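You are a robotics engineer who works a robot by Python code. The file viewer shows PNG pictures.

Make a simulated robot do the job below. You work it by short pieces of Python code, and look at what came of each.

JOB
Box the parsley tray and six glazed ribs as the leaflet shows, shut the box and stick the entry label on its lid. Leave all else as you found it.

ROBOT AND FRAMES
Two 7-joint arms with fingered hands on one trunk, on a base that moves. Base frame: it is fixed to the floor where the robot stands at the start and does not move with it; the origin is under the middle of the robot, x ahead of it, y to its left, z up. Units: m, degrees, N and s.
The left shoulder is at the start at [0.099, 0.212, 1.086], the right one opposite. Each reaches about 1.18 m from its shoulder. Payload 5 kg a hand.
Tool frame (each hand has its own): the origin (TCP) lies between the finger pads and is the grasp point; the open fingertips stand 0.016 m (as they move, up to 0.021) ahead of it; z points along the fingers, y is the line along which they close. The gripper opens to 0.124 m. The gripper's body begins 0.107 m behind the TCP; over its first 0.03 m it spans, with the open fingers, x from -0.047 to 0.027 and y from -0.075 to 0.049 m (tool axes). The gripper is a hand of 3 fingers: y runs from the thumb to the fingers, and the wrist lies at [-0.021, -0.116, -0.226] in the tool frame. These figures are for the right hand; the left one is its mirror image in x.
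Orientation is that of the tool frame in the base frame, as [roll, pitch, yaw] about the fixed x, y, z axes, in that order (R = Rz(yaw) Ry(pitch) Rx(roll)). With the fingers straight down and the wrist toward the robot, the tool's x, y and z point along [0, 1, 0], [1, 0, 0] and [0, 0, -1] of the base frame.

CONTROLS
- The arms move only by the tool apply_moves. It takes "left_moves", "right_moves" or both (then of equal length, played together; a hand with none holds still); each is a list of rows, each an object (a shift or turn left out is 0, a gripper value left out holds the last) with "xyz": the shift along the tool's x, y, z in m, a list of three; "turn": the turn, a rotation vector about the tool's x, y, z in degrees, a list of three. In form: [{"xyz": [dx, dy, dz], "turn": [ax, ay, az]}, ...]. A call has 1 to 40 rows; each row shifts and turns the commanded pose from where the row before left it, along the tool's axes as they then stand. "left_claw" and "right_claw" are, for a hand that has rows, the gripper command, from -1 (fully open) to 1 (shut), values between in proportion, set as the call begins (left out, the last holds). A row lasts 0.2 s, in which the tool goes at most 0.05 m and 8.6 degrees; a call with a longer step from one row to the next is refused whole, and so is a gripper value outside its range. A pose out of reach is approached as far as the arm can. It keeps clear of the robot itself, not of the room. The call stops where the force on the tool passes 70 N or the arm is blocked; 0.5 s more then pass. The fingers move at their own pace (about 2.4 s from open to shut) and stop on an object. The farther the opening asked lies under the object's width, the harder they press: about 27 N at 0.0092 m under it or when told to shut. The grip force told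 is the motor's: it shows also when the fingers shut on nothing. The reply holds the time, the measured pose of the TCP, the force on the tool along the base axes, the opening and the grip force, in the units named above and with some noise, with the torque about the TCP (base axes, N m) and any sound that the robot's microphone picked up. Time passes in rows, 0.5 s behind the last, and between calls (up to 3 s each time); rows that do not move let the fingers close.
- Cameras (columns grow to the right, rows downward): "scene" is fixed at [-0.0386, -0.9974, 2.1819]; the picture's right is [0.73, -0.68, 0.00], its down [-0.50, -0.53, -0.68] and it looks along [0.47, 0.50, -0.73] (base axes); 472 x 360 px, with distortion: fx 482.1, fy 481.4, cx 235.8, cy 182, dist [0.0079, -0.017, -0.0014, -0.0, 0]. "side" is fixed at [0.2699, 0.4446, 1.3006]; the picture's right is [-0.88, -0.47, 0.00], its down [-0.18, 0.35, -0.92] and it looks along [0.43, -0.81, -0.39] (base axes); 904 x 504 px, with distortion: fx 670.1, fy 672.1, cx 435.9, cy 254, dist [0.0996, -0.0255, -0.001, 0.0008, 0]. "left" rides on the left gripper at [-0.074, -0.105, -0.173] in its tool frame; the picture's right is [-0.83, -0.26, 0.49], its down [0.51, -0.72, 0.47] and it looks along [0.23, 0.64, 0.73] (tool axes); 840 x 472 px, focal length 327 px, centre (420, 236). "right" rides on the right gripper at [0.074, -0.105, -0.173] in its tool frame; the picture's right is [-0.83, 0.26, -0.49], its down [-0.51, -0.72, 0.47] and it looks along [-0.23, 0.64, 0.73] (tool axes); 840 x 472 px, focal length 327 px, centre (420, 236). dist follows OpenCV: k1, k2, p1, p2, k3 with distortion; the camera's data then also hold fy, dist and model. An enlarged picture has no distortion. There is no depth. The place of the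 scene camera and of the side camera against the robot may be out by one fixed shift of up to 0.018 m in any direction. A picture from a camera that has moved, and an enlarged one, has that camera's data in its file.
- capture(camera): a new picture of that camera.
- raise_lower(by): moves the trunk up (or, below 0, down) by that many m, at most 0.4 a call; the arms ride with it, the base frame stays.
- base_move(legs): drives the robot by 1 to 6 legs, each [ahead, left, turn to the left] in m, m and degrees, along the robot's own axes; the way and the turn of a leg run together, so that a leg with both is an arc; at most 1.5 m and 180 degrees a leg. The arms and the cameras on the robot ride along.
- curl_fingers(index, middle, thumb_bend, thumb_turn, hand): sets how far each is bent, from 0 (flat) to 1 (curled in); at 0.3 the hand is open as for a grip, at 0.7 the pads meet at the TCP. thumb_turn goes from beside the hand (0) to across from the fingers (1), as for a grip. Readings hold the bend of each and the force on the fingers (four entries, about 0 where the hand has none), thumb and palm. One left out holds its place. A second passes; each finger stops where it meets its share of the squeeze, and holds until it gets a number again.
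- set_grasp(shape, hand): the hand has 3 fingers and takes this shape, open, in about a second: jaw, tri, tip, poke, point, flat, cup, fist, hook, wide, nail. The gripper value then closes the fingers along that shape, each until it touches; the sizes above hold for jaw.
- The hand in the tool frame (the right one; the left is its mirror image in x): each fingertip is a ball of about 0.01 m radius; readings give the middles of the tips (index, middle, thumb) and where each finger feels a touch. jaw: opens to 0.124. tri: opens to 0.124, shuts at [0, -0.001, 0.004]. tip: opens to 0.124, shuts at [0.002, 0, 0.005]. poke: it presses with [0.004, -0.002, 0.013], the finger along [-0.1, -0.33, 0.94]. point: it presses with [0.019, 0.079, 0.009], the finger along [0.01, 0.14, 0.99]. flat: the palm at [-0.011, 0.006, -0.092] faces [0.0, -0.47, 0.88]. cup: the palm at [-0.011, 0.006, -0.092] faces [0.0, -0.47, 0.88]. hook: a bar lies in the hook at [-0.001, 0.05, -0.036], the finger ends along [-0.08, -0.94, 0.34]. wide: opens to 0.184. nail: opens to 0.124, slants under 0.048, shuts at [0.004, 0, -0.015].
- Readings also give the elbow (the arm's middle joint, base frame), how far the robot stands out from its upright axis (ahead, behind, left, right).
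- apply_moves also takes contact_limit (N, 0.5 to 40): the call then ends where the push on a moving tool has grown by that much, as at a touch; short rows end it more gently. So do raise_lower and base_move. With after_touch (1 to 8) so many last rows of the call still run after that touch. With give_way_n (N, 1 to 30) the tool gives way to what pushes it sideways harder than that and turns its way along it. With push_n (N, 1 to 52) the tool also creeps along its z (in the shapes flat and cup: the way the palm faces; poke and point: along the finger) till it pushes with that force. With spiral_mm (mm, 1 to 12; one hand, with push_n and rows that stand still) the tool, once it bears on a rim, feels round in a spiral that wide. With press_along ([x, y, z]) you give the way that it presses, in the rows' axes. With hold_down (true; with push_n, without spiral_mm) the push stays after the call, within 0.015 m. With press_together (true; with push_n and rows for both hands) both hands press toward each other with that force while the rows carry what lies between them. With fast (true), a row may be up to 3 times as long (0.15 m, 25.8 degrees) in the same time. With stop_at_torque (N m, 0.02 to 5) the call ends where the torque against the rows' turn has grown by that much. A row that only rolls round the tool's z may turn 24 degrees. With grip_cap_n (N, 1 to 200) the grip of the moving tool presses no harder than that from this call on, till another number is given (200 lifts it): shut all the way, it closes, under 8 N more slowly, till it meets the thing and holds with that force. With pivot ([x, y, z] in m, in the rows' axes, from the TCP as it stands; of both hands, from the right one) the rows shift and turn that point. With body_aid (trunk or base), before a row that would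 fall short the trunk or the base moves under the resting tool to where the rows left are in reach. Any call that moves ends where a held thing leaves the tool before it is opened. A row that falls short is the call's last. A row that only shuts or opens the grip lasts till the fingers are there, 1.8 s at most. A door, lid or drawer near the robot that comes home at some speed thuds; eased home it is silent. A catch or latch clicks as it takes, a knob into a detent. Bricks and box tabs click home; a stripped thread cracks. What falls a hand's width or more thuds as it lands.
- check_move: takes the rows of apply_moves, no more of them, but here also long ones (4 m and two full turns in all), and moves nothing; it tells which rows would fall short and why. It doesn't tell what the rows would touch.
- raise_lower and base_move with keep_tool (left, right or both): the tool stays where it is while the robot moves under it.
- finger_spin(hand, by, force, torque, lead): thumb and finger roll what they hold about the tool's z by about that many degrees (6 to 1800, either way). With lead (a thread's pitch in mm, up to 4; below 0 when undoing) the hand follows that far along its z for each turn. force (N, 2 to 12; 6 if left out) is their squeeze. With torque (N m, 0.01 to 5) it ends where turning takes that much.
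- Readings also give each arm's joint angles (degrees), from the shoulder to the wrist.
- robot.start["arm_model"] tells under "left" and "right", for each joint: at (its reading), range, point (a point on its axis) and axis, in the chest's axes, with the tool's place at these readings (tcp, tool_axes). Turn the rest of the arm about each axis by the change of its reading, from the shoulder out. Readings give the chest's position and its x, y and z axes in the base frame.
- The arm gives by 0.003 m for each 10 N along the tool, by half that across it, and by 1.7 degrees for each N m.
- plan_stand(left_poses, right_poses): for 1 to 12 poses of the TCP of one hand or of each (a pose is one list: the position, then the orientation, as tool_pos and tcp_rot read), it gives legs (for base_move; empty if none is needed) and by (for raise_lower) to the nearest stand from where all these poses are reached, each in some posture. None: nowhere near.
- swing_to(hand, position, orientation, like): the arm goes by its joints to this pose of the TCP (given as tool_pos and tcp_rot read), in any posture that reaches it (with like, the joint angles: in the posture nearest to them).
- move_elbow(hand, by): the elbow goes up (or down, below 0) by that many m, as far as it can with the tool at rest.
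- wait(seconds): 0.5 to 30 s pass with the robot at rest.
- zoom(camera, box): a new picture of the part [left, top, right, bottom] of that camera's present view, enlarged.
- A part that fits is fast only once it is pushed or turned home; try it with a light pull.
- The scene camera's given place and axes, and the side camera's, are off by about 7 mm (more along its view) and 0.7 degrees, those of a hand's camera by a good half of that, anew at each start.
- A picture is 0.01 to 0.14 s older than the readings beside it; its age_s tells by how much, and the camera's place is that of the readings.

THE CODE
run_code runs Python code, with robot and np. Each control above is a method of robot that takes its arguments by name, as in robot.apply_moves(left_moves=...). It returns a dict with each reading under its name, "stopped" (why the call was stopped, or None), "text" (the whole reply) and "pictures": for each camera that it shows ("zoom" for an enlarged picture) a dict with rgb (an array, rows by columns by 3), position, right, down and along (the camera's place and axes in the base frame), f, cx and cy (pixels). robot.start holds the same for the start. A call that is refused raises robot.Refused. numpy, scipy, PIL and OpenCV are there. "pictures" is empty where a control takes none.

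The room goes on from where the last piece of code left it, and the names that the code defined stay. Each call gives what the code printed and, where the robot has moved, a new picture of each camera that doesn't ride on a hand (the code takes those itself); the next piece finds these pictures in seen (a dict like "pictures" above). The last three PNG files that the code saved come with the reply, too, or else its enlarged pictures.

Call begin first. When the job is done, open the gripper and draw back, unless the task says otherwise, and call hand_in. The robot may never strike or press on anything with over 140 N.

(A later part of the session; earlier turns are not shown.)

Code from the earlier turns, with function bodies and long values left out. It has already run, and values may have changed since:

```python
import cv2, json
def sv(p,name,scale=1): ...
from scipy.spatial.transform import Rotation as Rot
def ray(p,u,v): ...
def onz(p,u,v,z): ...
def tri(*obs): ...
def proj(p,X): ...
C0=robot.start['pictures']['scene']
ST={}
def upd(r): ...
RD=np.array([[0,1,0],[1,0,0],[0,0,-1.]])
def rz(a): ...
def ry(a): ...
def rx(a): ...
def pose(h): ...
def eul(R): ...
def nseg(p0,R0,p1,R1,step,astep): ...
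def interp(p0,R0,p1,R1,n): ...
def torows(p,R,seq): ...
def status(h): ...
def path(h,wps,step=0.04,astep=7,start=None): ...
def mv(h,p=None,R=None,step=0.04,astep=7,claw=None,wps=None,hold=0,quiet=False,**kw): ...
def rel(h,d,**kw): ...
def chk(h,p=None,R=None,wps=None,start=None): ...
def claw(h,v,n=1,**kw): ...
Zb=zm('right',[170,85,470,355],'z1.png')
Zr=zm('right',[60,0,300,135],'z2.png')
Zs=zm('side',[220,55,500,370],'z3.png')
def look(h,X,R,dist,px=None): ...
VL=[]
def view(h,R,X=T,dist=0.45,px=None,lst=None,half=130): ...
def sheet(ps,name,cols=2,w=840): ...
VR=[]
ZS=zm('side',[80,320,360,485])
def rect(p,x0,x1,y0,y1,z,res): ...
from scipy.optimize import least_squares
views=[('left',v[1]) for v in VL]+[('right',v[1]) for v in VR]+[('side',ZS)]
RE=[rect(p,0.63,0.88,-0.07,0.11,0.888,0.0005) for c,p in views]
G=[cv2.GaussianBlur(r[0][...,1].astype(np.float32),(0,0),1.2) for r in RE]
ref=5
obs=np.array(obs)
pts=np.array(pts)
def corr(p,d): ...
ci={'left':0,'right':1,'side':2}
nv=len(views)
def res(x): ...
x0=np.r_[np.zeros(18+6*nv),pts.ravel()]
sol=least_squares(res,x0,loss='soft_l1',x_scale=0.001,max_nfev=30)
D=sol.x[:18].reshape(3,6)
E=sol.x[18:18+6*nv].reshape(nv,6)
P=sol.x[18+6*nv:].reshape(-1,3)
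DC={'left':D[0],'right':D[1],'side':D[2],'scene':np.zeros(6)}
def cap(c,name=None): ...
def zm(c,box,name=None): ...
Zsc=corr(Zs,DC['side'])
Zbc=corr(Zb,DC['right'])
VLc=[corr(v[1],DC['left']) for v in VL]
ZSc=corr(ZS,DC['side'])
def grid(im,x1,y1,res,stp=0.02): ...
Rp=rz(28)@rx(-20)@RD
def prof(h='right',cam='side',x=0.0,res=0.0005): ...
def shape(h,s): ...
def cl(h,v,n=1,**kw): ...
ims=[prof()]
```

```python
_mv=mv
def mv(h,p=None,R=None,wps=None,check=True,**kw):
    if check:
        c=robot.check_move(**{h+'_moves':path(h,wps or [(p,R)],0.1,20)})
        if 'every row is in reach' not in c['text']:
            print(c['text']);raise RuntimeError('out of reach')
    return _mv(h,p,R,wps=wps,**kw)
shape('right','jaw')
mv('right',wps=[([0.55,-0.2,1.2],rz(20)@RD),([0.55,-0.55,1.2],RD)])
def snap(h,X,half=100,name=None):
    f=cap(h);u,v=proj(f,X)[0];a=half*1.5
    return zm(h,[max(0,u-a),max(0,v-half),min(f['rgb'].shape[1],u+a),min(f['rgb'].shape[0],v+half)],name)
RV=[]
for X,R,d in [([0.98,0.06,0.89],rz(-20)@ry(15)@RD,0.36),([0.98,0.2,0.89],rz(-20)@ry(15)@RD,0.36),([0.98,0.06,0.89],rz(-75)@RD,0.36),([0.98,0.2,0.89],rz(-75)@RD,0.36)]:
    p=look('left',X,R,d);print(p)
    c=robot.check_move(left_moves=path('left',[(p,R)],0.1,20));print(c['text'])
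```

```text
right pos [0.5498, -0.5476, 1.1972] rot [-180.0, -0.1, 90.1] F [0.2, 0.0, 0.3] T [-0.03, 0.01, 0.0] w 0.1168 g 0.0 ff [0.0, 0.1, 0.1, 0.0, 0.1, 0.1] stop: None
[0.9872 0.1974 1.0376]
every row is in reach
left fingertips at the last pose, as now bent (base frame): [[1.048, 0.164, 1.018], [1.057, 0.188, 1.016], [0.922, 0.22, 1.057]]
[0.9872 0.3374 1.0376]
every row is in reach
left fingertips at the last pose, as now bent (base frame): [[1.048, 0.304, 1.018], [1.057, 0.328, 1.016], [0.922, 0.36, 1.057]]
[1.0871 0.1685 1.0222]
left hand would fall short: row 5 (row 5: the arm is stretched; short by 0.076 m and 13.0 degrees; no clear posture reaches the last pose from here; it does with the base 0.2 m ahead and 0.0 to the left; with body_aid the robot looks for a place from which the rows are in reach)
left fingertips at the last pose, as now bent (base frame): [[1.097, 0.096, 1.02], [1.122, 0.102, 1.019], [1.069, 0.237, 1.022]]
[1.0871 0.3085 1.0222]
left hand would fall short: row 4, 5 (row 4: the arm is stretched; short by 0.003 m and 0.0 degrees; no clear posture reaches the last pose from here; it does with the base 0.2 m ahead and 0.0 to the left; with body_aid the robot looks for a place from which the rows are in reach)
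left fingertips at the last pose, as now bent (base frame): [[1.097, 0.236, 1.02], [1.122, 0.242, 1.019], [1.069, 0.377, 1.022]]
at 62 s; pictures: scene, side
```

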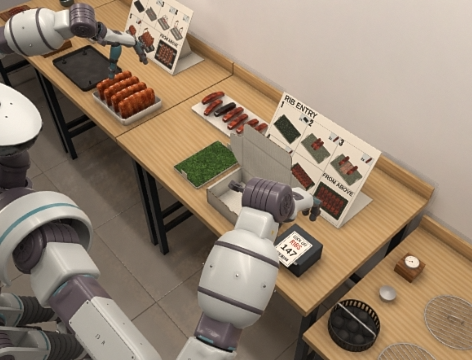

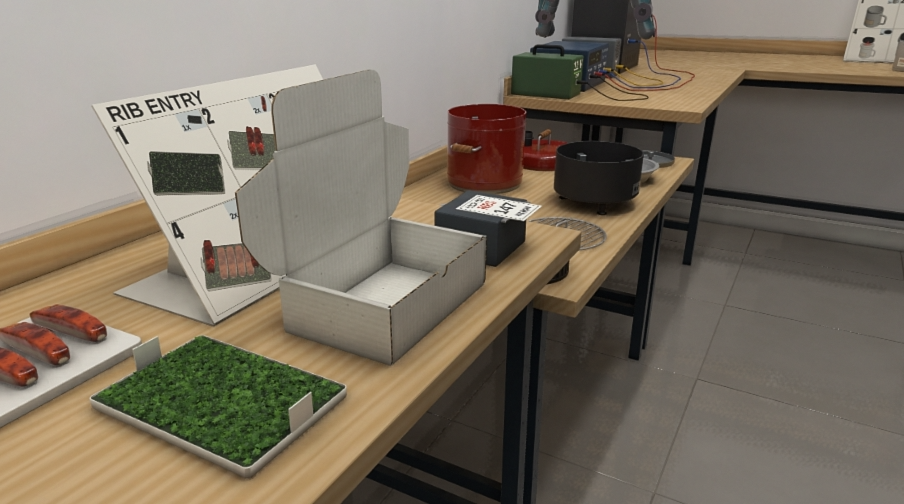

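```python
print('other leaflet',onz(C0,171,73,0.865),onz(C0,203,60,0.865),'rack dish',onz(C0,163,106,0.9),onz(C0,128,122,0.9))
R=rz(-10)@ry(15)@RD
mv('left',wps=[([0.80,0.28,1.13],RD),([0.96,0.29,1.06],R)],hold=2);RV.append(snap('left',[0.98,0.19,0.89],115))
mv('left',[0.96,0.17,1.06],R,hold=2);RV.append(snap('left',[0.98,0.06,0.89],115))
mv('left',[0.95,0.23,1.06],rz(-60)@RD,hold=2);RV.append(cap('left'))
mv('left',[0.84,0.23,1.02],rz(20)@RD,hold=2);RV.append(cap('left'))
sheet(RV,'s.png')
sv(np.vstack([grid(rect(p,0.90,1.08,-0.05,0.33,0.895,0.0004)[0],1.08,0.33,0.0004) for p in RV[:2]]),'s2.png')
```

```text
other leaflet [1.0579 0.6268 0.865 ] [1.2401 0.6076 0.865 ] rack dish [0.8537 0.4135 0.9   ] [0.6843 0.4269 0.9   ]
left pos [0.9603, 0.2893, 1.0612] rot [-165.1, 0.2, 80.3] F [0.5, 0.0, 0.1] T [0.02, 0.02, 0.0] w 0.1241 g 0.2 ff [0.0, 0.0, 0.0, 0.0, 0.1, 0.0] stop: None
left pos [0.9566, 0.17, 1.0567] rot [-164.5, 0.0, 79.9] F [0.2, 0.2, 0.3] T [0.01, 0.01, -0.02] w 0.1241 g 0.0 ff [0.1, 0.0, 0.0, 0.0, 0.0, 0.0] stop: None
left pos [0.9529, 0.2288, 1.0637] rot [179.6, -0.3, 29.6] F [-0.6, 0.0, -0.2] T [-0.02, -0.02, -0.04] w 0.1241 g 0.1 ff [0.0, 0.1, 0.0, 0.1, 0.0, 0.0] stop: None
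left pos [0.839, 0.2307, 1.0194] rot [180.0, -0.1, 110.5] F [0.2, 0.1, 0.4] T [0.01, -0.02, 0.0] w 0.1241 g 0.1 ff [0.0, 0.0, 0.0, 0.0, 0.0, 0.0] stop: None
at 76 s; pictures: scene, side, s.png, s2.png
```

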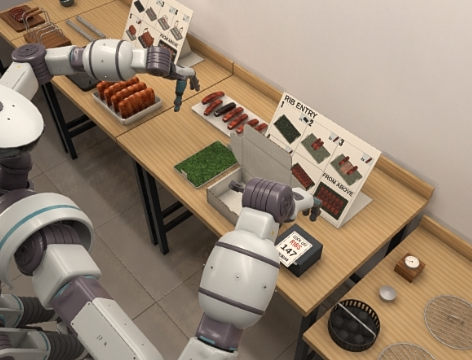

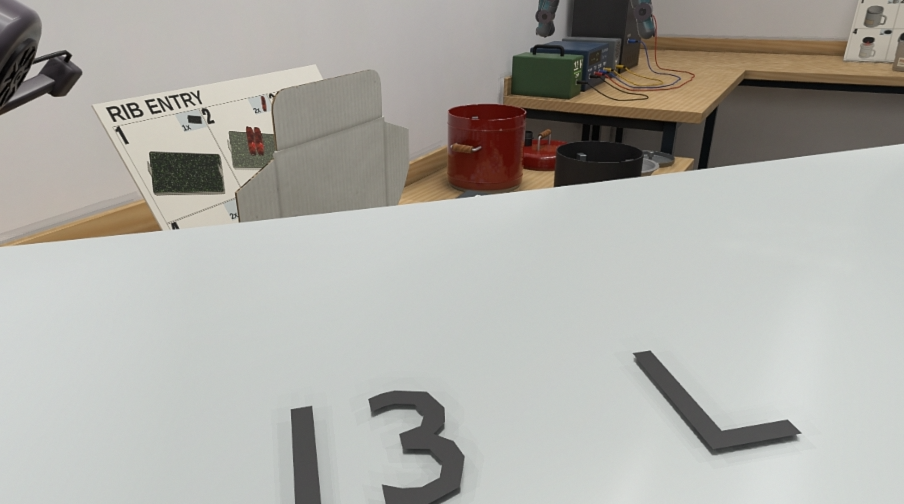

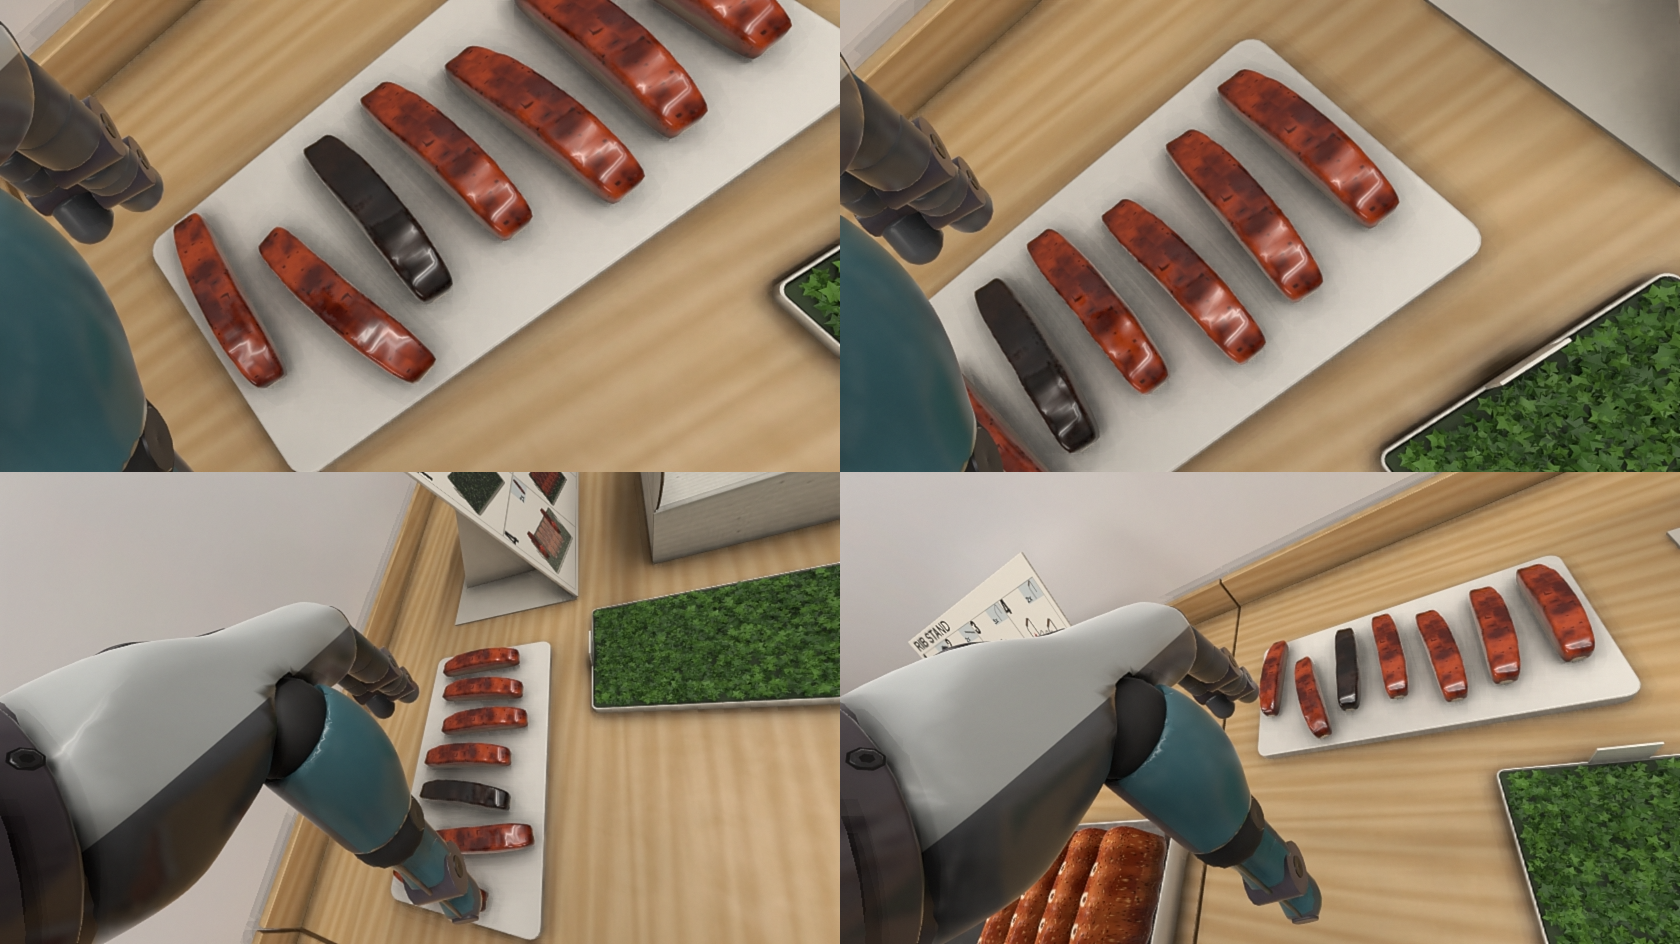

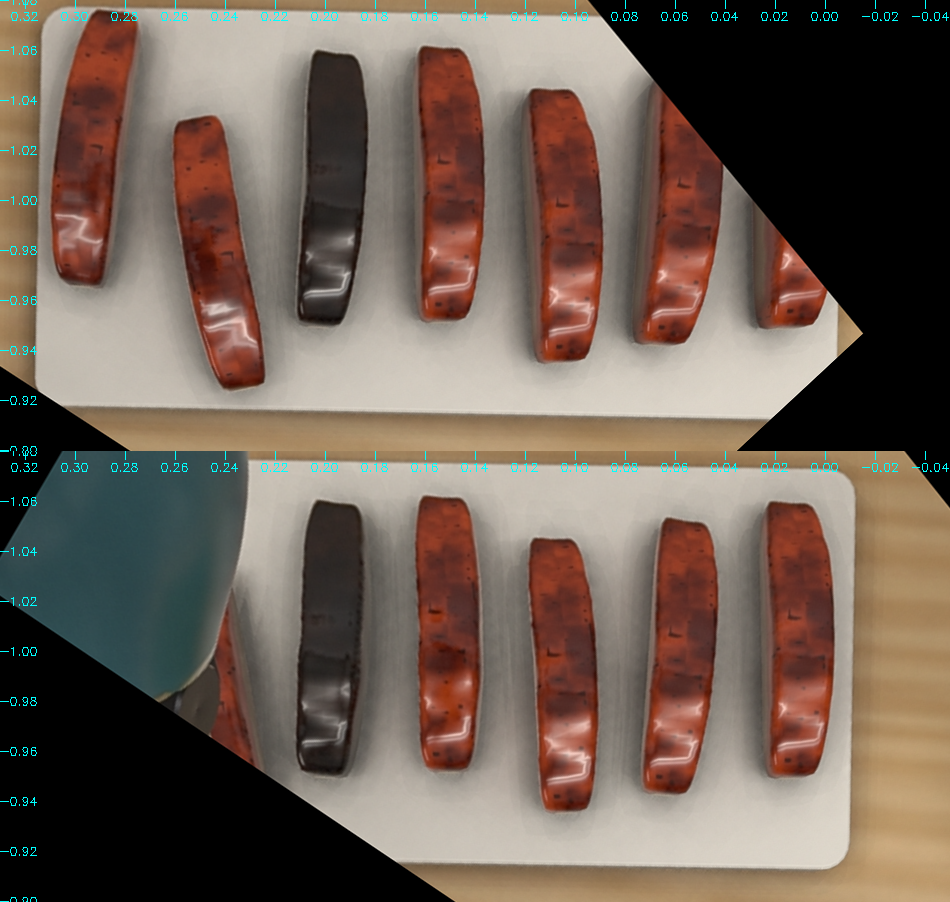

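```python
R=rz(-90)@RD
mv('left',wps=[([0.76,0.15,1.12],rz(-40)@RD),([0.70,0.0,1.2],R),([0.70,-0.12,1.2],R@rx(20))],hold=2)
print(ST['left_joint angles'],ST['left_elbow'])
BV=[snap('left',[0.705,-0.24,0.92],130)]
mv('left',[0.69,-0.2,1.12],R@rx(20),hold=2)
print(ST['left_joint angles'],ST['left_elbow'])
BV.append(cap('left'))
sheet(BV,'s.png')
sv(np.vstack([grid(rect(p,0.61,0.81,-0.38,-0.10,0.9385,0.00025)[0],0.81,-0.10,0.00025) for p in BV[:2]]),'s2.png')
```

```text
left pos [0.7001, -0.1168, 1.2027] rot [-160.0, 0.0, -0.4] F [0.5, 0.1, 0.2] T [-0.01, 0.01, -0.03] w 0.1241 g 0.1 ff [0.1, 0.1, 0.0, 0.0, 0.0, 0.1] stop: None
[128.8, 14.6, -78.9, 81.0, 105.1, -89.3, -20.9] [0.5346, 0.2974, 1.3296]
left pos [0.6903, -0.1999, 1.1174] rot [-159.8, 0.2, 0.1] F [-0.7, -0.4, -0.2] T [-0.01, 0.01, 0.02] w 0.1241 g 0.1 ff [0.0, 0.1, 0.1, 0.0, 0.0, 0.0] stop: None
[125.7, 7.2, -83.5, 78.8, 101.4, -82.8, -17.2] [0.5473, 0.2364, 1.2974]
at 86 s; pictures: scene, side, s.png, s2.png
```

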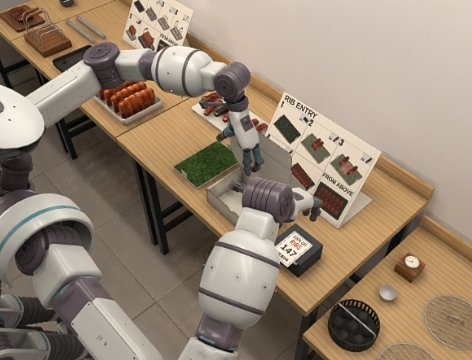

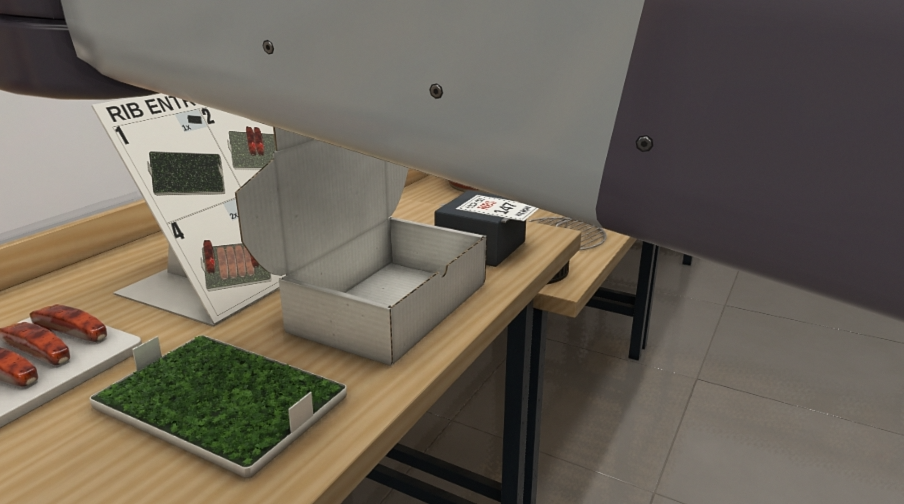

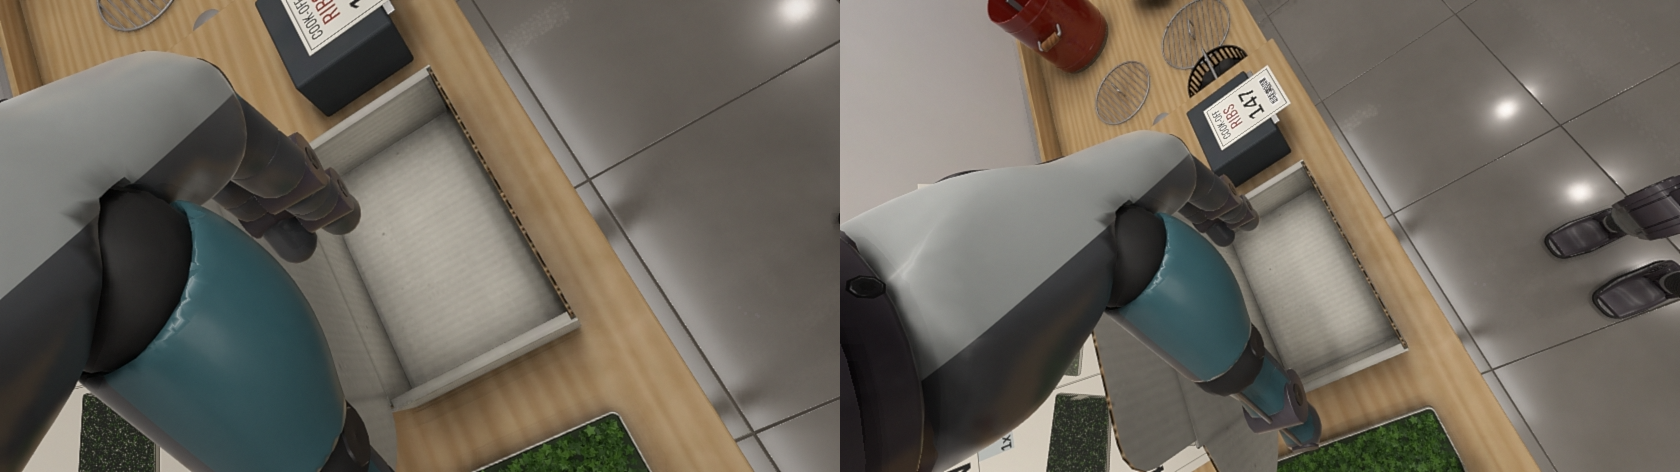

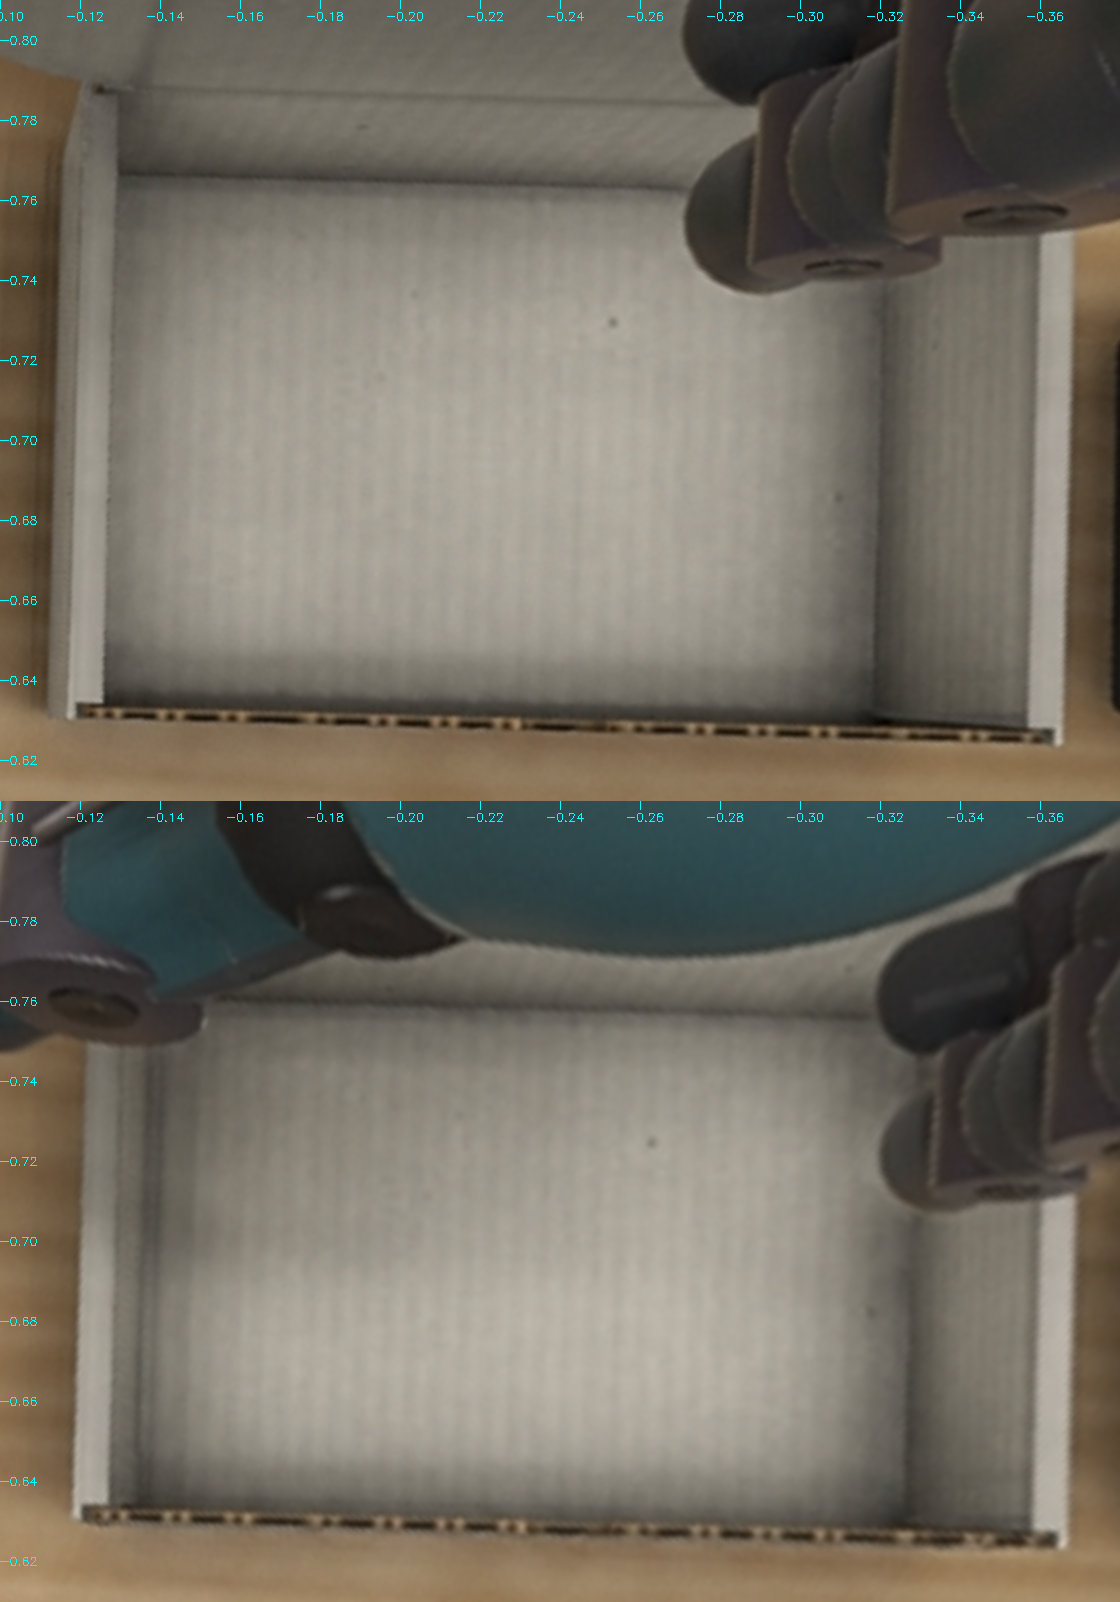

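```python
TR=np.array([0.7553,0.022]);TYAW=-2.4
BX=np.array([0.7075,-0.2435]);BYAW=-1.66
Rt=rz(TYAW)@RD;Rb=rz(BYAW-90)@RD
mv('left',wps=[([0.69,-0.1,1.15],rz(-90)@RD),([0.70,0.05,1.12],rz(-60)@RD),([0.755,0.03,1.0],Rt)])
shape('left','wide');r=upd(robot.wait(seconds=1.5))
def fing(h):print(ST[h+'_shape'],ST[h+'_gripper_width'],ST[h+'_fingertips'],ST[h+'_bend'],ST[h+'_finger forces'])
fing('left')
for v in(-0.9,-0.8,-0.7):
    cl('left',v,3);fing('left')
chk('left',wps=[([*TR,0.875],Rt),([*TR,0.98],Rt),([0.70,0.06,0.98],rz(-45)@RD),([0.69,0.02,0.98],Rb),([0.69,-0.2435,0.98],Rb),([*BX,0.875],Rb)])
print(ST['left_joint angles'],ST['left_elbow'])
```

```text
left pos [0.7545, 0.0274, 1.0018] rot [179.7, 0.0, 87.7] F [0.2, -0.4, 0.0] T [-0.02, -0.04, 0.02] w 0.1241 g 0.0 ff [0.0, 0.0, 0.0, 0.1, 0.1, 0.0] stop: None
wide 0.183 [[-0.0093, 0.1015, -0.0195], [0.0168, 0.1022, -0.0184], [0.0006, -0.1021, -0.0193]] [0.15, 0.16, 0.0, 1.0] [0.0, 0.0, 0.0, 0.0, 0.1, 0.0]
wide 0.1757 [[-0.0091, 0.0957, -0.0149], [0.0154, 0.0974, -0.0136], [0.0008, -0.098, -0.016]] [0.18, 0.19, 0.0, 1.0] [0.0, 0.0, 0.1, 0.0, 0.1, 0.1]
wide 0.166 [[-0.008, 0.092, -0.0106], [0.0156, 0.0931, -0.0095], [-0.0004, -0.0937, -0.0109]] [0.2, 0.21, 0.0, 1.0] [0.1, 0.0, 0.1, 0.1, 0.1, 0.0]
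wide 0.1567 [[-0.0086, 0.0863, -0.0066], [0.0163, 0.0884, -0.0058], [-0.0001, -0.0886, -0.008]] [0.24, 0.23, 0.0, 1.0] [0.0, 0.0, 0.0, 0.0, 0.1, 0.0]
every row is in reach
left fingertips at the last pose, as now bent (base frame): [[0.697, -0.33, 0.882], [0.721, -0.332, 0.881], [0.71, -0.155, 0.883]]
[114.3, 36.4, -86.5, 110.1, 52.3, -80.5, 73.5] [0.4772, 0.4667, 1.2084]
at 100 s; pictures: scene, side
```

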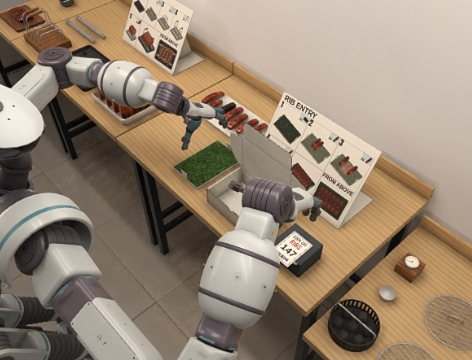

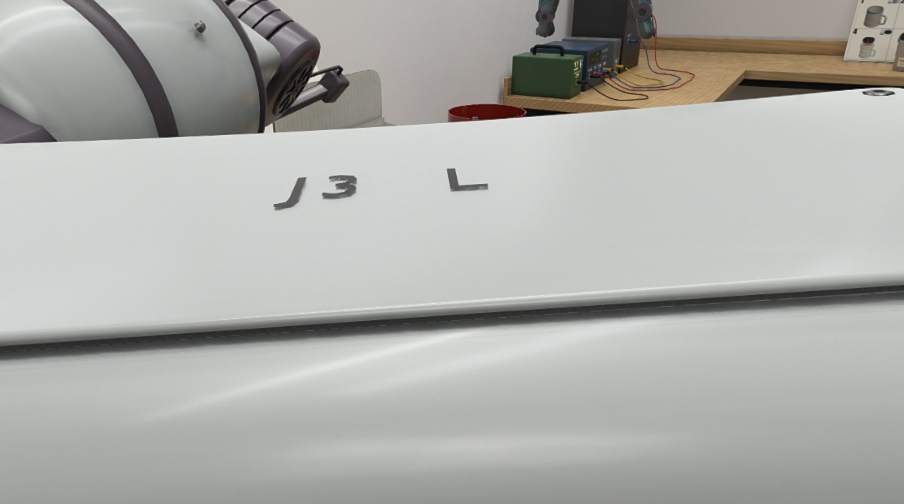

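```python
Rt=rz(TYAW)@rx(10)@RD
print(Rt@np.array([0.021,-0.116,-0.226]),rz(-90)@Rt@np.array([0.021,-0.116,-0.226]))
g=np.array([0.003,0,-0.015])
pt=np.array([*TR,0.894])-Rt@g
cl('left',-0.78,2)
mv('left',pt+[0,0,0.06],Rt)
mv('left',pt+[0,0,0.025],Rt,step=0.01)
def tipsw(h):
    p,R=pose(h);return p+np.array(ST[h+'_fingertips'])@R.T
print(tipsw('left'))
f=cap('left','l.png')
```

```text
[-0.1167 -0.0137  0.2262] [-0.0137  0.1167  0.2262]
left pos [0.7567, 0.0221, 0.939] rot [-179.6, -10.3, 87.6] F [-0.8, -0.2, 0.1] T [0.02, -0.03, -0.03] w 0.1638 g 0.0 ff [0.0, 0.1, 0.0, 0.0, 0.0, 0.1] stop: None
left pos [0.7541, 0.0221, 0.9034] rot [-180.0, -9.9, 87.6] F [-0.2, 0.2, 0.8] T [0.03, 0.03, 0.01] w 0.1638 g 0.0 ff [0.0, 0.0, 0.0, 0.0, 0.0, 0.1] stop: None
[[0.8438 0.0081 0.9123]
 [0.8448 0.032  0.9156]
 [0.663  0.0253 0.9139]]
at 106 s; pictures: scene, side, l.png
```

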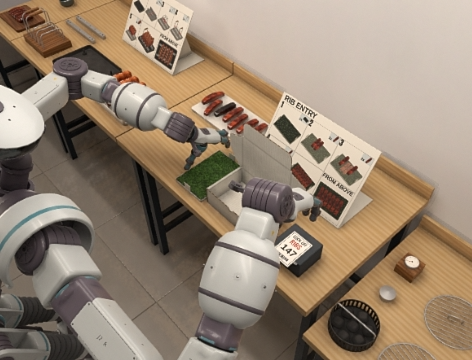

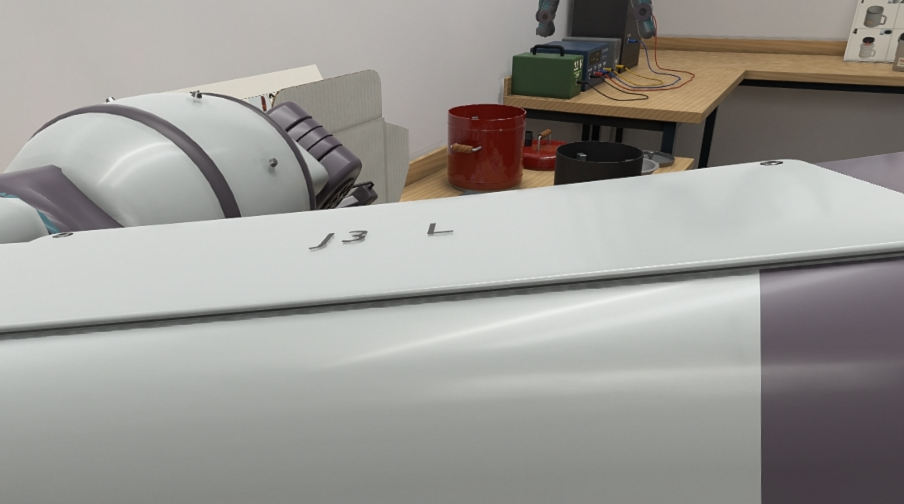

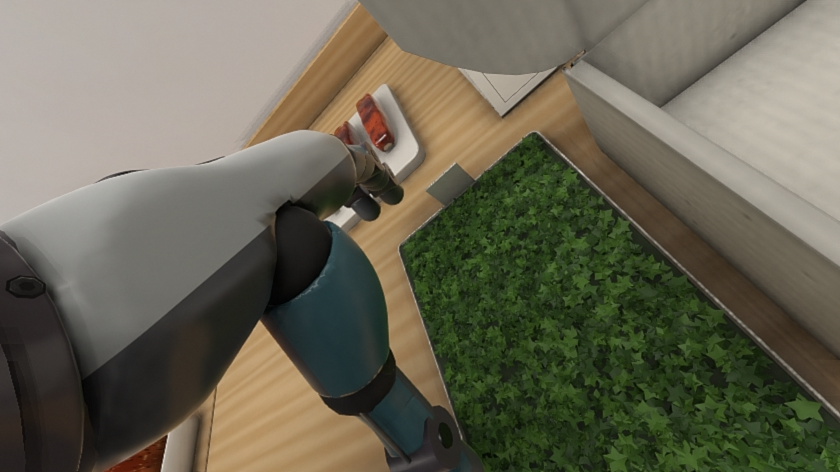

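```python
def still(h,n=2):
    return upd(robot.apply_moves(**{h+'_moves':[{'xyz':[0,0,0]}]*n}))
def avg(h,n=3):
    ps=[];Rs=[]
    for i in range(n):
        r=robot.capture(camera=h);upd(r) if h+'_tool_pos' in r else still(h,1)
        p,R=pose(h);ps.append(p);Rs.append(R)
    p=np.mean(ps,0);R=Rot.from_matrix(Rs).mean().as_matrix()
    ST[h+'_tool_pos']=np.round(p,4).tolist();ST[h+'_tcp_rot']=np.round(eul(R),2).tolist();return np.array(ps)
print(avg('left',4))
mv('left',pt+[0,-0.0005,0],Rt,step=0.005,contact_limit=4)
print(avg('left',3),pt,tipsw('left'))
for v in(-0.84,-0.90):
    cl('left',v,3);fing('left');print(ST['left_force'])
```

```text
[[0.7539 0.0223 0.9031]
 [0.7539 0.0223 0.9031]
 [0.7539 0.0224 0.9031]
 [0.7539 0.0223 0.9031]]
left pos [0.7547, 0.0192, 0.8783] rot [-180.0, -9.9, 87.6] F [-0.1, 0.1, -0.1] T [0.02, -0.04, 0.03] w 0.1638 g 0.0 ff [0.0, 0.0, 0.0, 0.1, 0.0, 0.1] stop: None
[[0.7546 0.019  0.8784]
 [0.7546 0.019  0.8784]
 [0.7546 0.0191 0.8784]] [0.7553 0.0217 0.8787] [[0.8443 0.005  0.8873]
 [0.8453 0.0289 0.8906]
 [0.6635 0.0222 0.8889]]
wide 0.1681 [[-0.0085, 0.0945, -0.0121], [0.0157, 0.0943, -0.0115], [-0.0007, -0.0962, -0.0114]] [0.2, 0.2, 0.0, 1.0] [0.0, 0.1, 0.0, 0.1, 0.0, 0.2]
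[-0.5, -0.1, -0.2]
wide 0.1744 [[-0.0081, 0.0972, -0.0149], [0.0161, 0.0969, -0.0141], [0.0, -0.0977, -0.0157]] [0.18, 0.18, 0.0, 1.0] [0.0, 0.0, 0.0, 0.0, 0.0, 0.0]
[0.8, -0.3, -0.7]
at 116 s; pictures: scene, side
```

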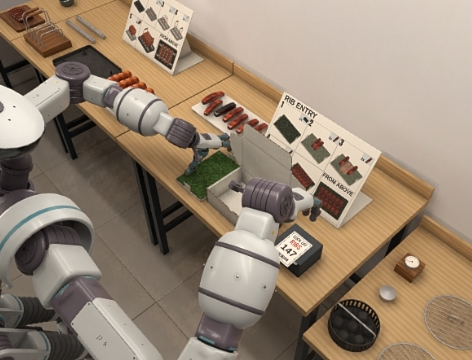

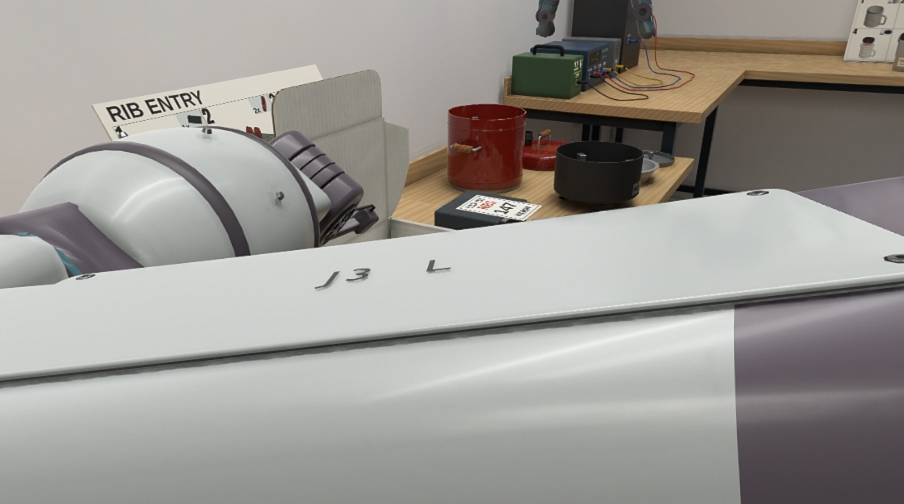

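```python
def fine(h,p,R,tol=0.0007,atol=0.4,n=4,gain=0.8,**kw):
    p=np.array(p,float)
    for i in range(n):
        q,Q=pose(h);e=p-q;rv=Rot.from_matrix(Q.T@R).as_rotvec()
        if np.abs(e).max()<tol and np.degrees(np.linalg.norm(rv))<atol:break
        r=upd(robot.apply_moves(**{h+'_moves':[{'xyz':(Q.T@e*gain).tolist(),'turn':(np.degrees(rv)*gain).tolist()}]},**kw))
        if r['stopped']:print('STOP',r['stopped']);break
    q,Q=pose(h);print('fine err mm',(q-p)*1000,'deg %.2f'%np.degrees(Rot.from_matrix(Q.T@R).magnitude()),'F',ST[h+'_force'])
fine('left',pt+[0,0.0005,0],Rt)
print(tipsw('left'))
r=cl('left',-0.95,3);fing('left');print(ST['left_force'],ST['left_grip_force'])
print(r['text'])
z=zm('left',[330,120,500,240],'z1.png')
```

```text
fine err mm [-0.7854 -0.8506  0.5931] deg 0.10 F [0.4, 0.7, 0.0]
[[0.8512 0.0067 0.8926]
 [0.8519 0.0307 0.896 ]
 [0.6568 0.0227 0.8948]]
wide 0.1777 [[-0.0091, 0.0994, -0.0166], [0.0156, 0.0986, -0.0156], [-0.0003, -0.1007, -0.0182]] [0.16, 0.17, 0.0, 1.0] [0.1, 0.0, 0.0, 0.0, 0.1, 0.0]
[0.4, 0.2, -0.2] 0.0
time: 122.5
left_tool_pos: [0.7546, 0.0212, 0.8792]
left_tcp_rot: [-180.0, -9.9, 87.6]
left_force: [0.4, 0.2, -0.2]
left_mean force: [0.08, -0.26, -0.08]
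left_torque: [0.02, -0.01, 0.0]
left_gripper_width: 0.1777
left_grip_force: 0.0
left_shape: wide
left_bend: [0.16, 0.17, 0.0, 1.0]
left_finger forces: [0.1, 0.0, 0.0, 0.0, 0.1, 0.0]
left_fingertips: [[-0.0091, 0.0994, -0.0166], [0.0156, 0.0986, -0.0156], [-0.0003, -0.1007, -0.0182]]
left_joint angles: [109.1, 30.6, -95.1, 105.7, 41.8, -82.3, 75.5]
left_elbow: [0.4993, 0.4231, 1.1661]
right_tool_pos: [0.5503, -0.5495, 1.197]
right_tcp_rot: [-180.0, 0.0, 90.1]
right_force: [-0.4, 0.6, 0.1]
right_mean force: [0.19, -0.19, -0.07]
right_torque: [0.03, -0.02, 0.01]
right_gripper_width: 0.1168
right_grip_force: 0.0
right_shape: jaw
right_bend: [0.31, 0.3, 0.33, 0.97]
right_finger forces: [0.1, 0.0, 0.1, 0.1, 0.0, 0.0]
right_fingertips: [[0.0078, 0.071, 0.004], [-0.0157, 0.0715, 0.0043], [0.0, -0.0731, 0.0019]]
right_joint angles: [-21.2, 83.4, 78.0, 116.9, 86.0, -83.2, 20.5]
right_elbow: [0.0638, -0.6891, 1.2124]
left joints allow a turn about the tool's z of: [230.0, -110.0]
trunk travel left (down, up): [-0.426, 0.138]
robot x, y, heading: [-0.0009, -0.001, 0.2]
stands out: [0.874, 0.261, 0.5, 0.766]
chest position: [0.056, 0.0004, 1.2419]
chest axes: [[0.885, 0.0, -0.4655], [0.0, 1.0, 0.0], [0.4655, 0.0, 0.885]]
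at 123 s; pictures: scene, side, z1.png
```

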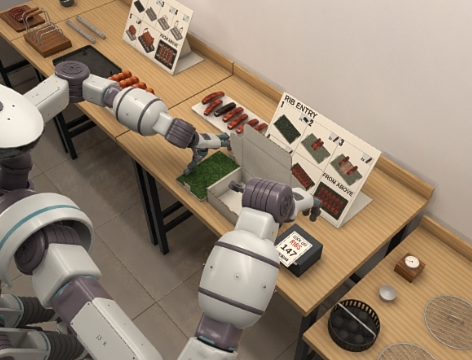

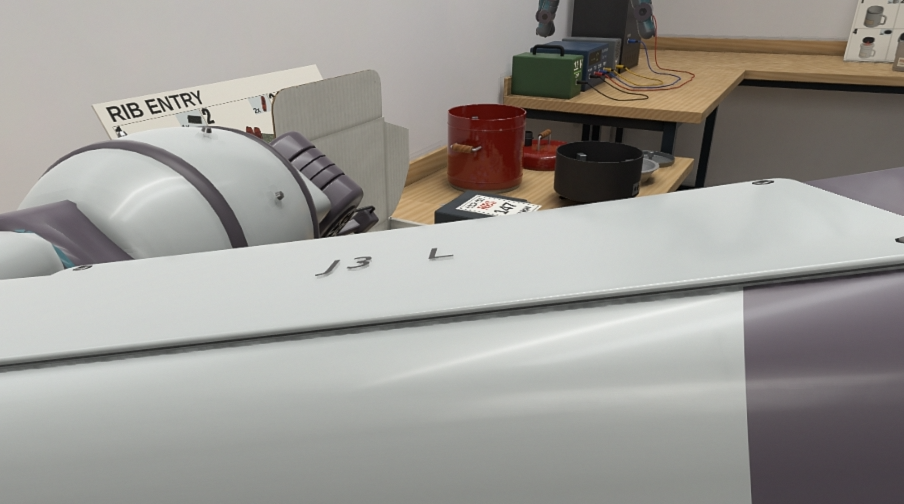

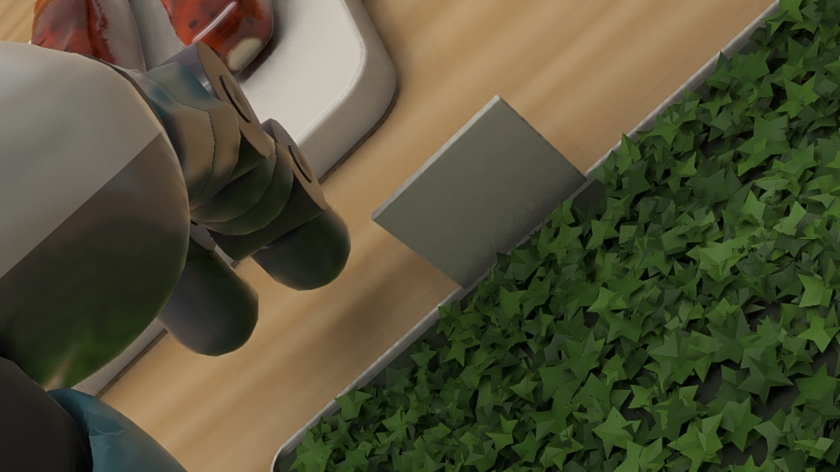

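```python
f=cap('left')
im=f['rgb'].copy()
def mark(im,p,X,c=(255,255,0),r=3):
    for u,v in proj(p,X):cv2.circle(im,(int(round(u)),int(round(v))),r,c,1)
mark(im,f,tipsw('left'),r=8);mark(im,f,[[0.8656,0.0334,0.9023],[0.8646,0.0017,0.9016]],(255,0,0))
sv(im,'l.png');print(f['position'],f['along'],f['right'],pose('left'))
z=zm('scene',[170,100,260,190],'z1.png')
```

```text
[ 0.6476 -0.0735  1.0379] [ 0.6519  0.3303 -0.6826] [-0.2915 -0.7218 -0.6277] (array([0.7546, 0.0212, 0.8792]), array([[ 0.0413,  0.9991,  0.0072],
       [ 0.9842, -0.0419,  0.1718],
       [ 0.1719, -0.    , -0.9851]]))
at 125 s; pictures: l.png, z1.png
```

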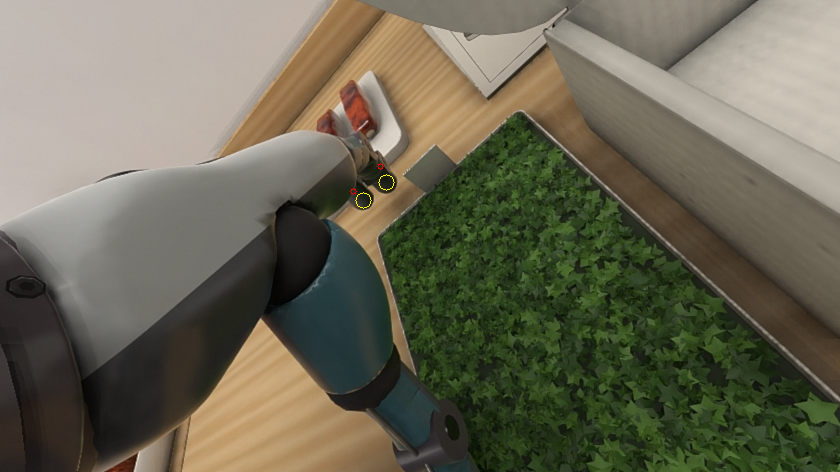

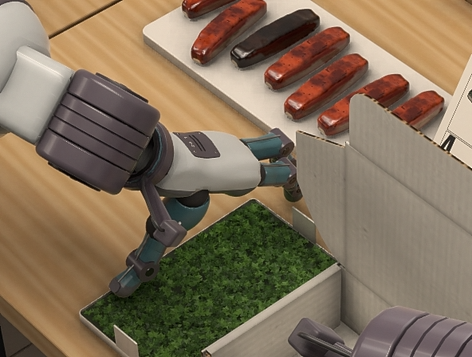

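```python
def traypts(c=TR,yaw=TYAW,z=0.875):
    Rr=rz(yaw);return np.array([[*c,z]])+np.array([[a*0.111,b*0.073,0] for a,b in[(1,1),(1,-1),(-1,-1),(-1,1)]]+[[a*0.11,b*0.016,0.027] for a in(1,-1) for b in(1,-1)])@Rr.T
boxp=np.array([[0.7885,-0.1228,0.9386],[0.6302,-0.1168,0.9389],[0.7903,-0.0689,1.0621],[0.7885,-0.1225,0.8655]])
im=f['rgb'].copy();mark(im,f,traypts(),(255,0,0));mark(im,f,boxp,(0,0,255));sv(im,'l.png')
im=z['rgb'].copy();mark(im,z,traypts(),(255,0,0));mark(im,z,boxp,(0,0,255));mark(im,z,tipsw('left'),r=8);sv(im,'z1.png',2)
Zr2=cap('right');im=Zr2['rgb'].copy();mark(im,Zr2,traypts(),(255,0,0));mark(im,Zr2,boxp,(0,0,255));sv(im,'r.png')
print(proj(f,traypts()))
```

```text
[[334.8789 241.6762]
 [453.6972 135.5471]
 [658.1181 466.8616]
 [376.0259 559.5379]
 [352.8748 191.2359]
 [379.5812 165.8643]
 [425.0003 544.2396]
 [490.2055 522.8939]]
at 127 s; pictures: l.png, z1.png, r.png
```

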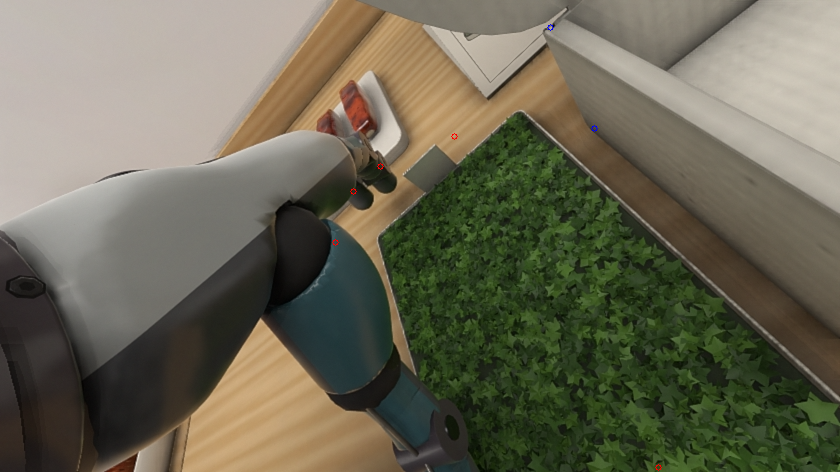

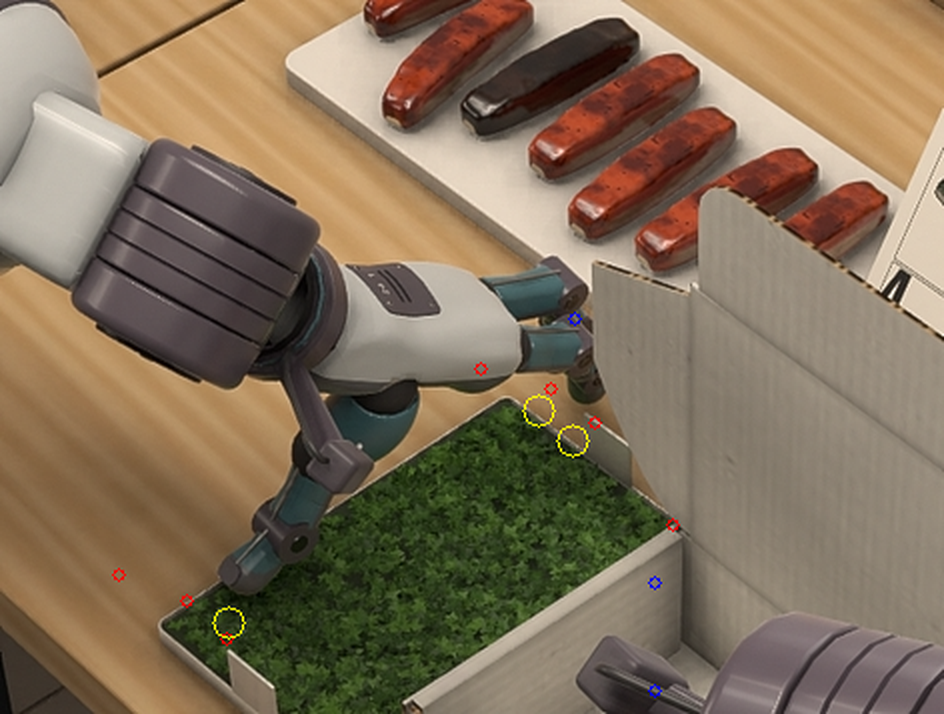

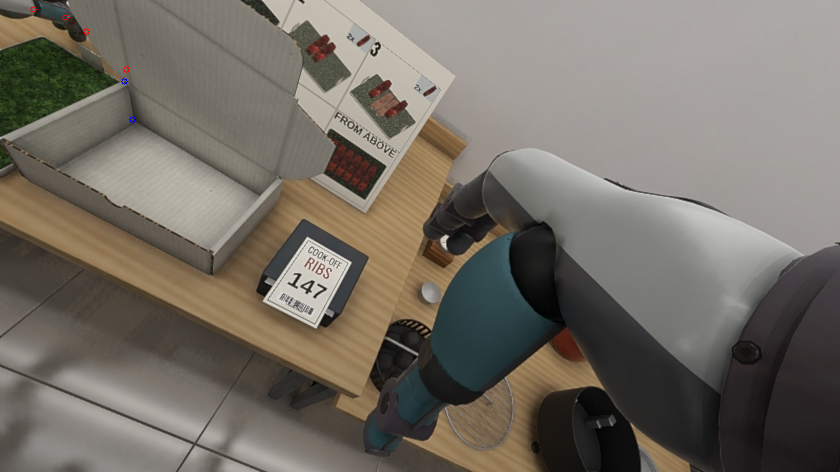

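```python
for u,v in[(378,238),(520,109)]:print(onz(f,u,v,0.875))
for u,v in[(403,175),(436,145)]:print(onz(f,u,v,0.902))
zr=zm('right',[0,0,240,200],'z1.png')
print(tri((f,378,238),(Zr2,45,37)))
sv(np.hstack([cv2.resize(C0['rgb'][120:220,160:270],None,fx=6,fy=6,interpolation=cv2.INTER_CUBIC),cv2.resize(cap('scene')['rgb'][120:220,160:270],None,fx=6,fy=6,interpolation=cv2.INTER_CUBIC)]),'s.png')
```

```text
[0.8323 0.0415 0.875 ]
[ 0.834  -0.1017  0.875 ]
[ 0.8344 -0.0139  0.902 ]
[ 0.8333 -0.0454  0.902 ]
(array([0.8364, 0.0441, 0.8713]), array([0., 0.]))
at 130 s; pictures: z1.png, s.png
```

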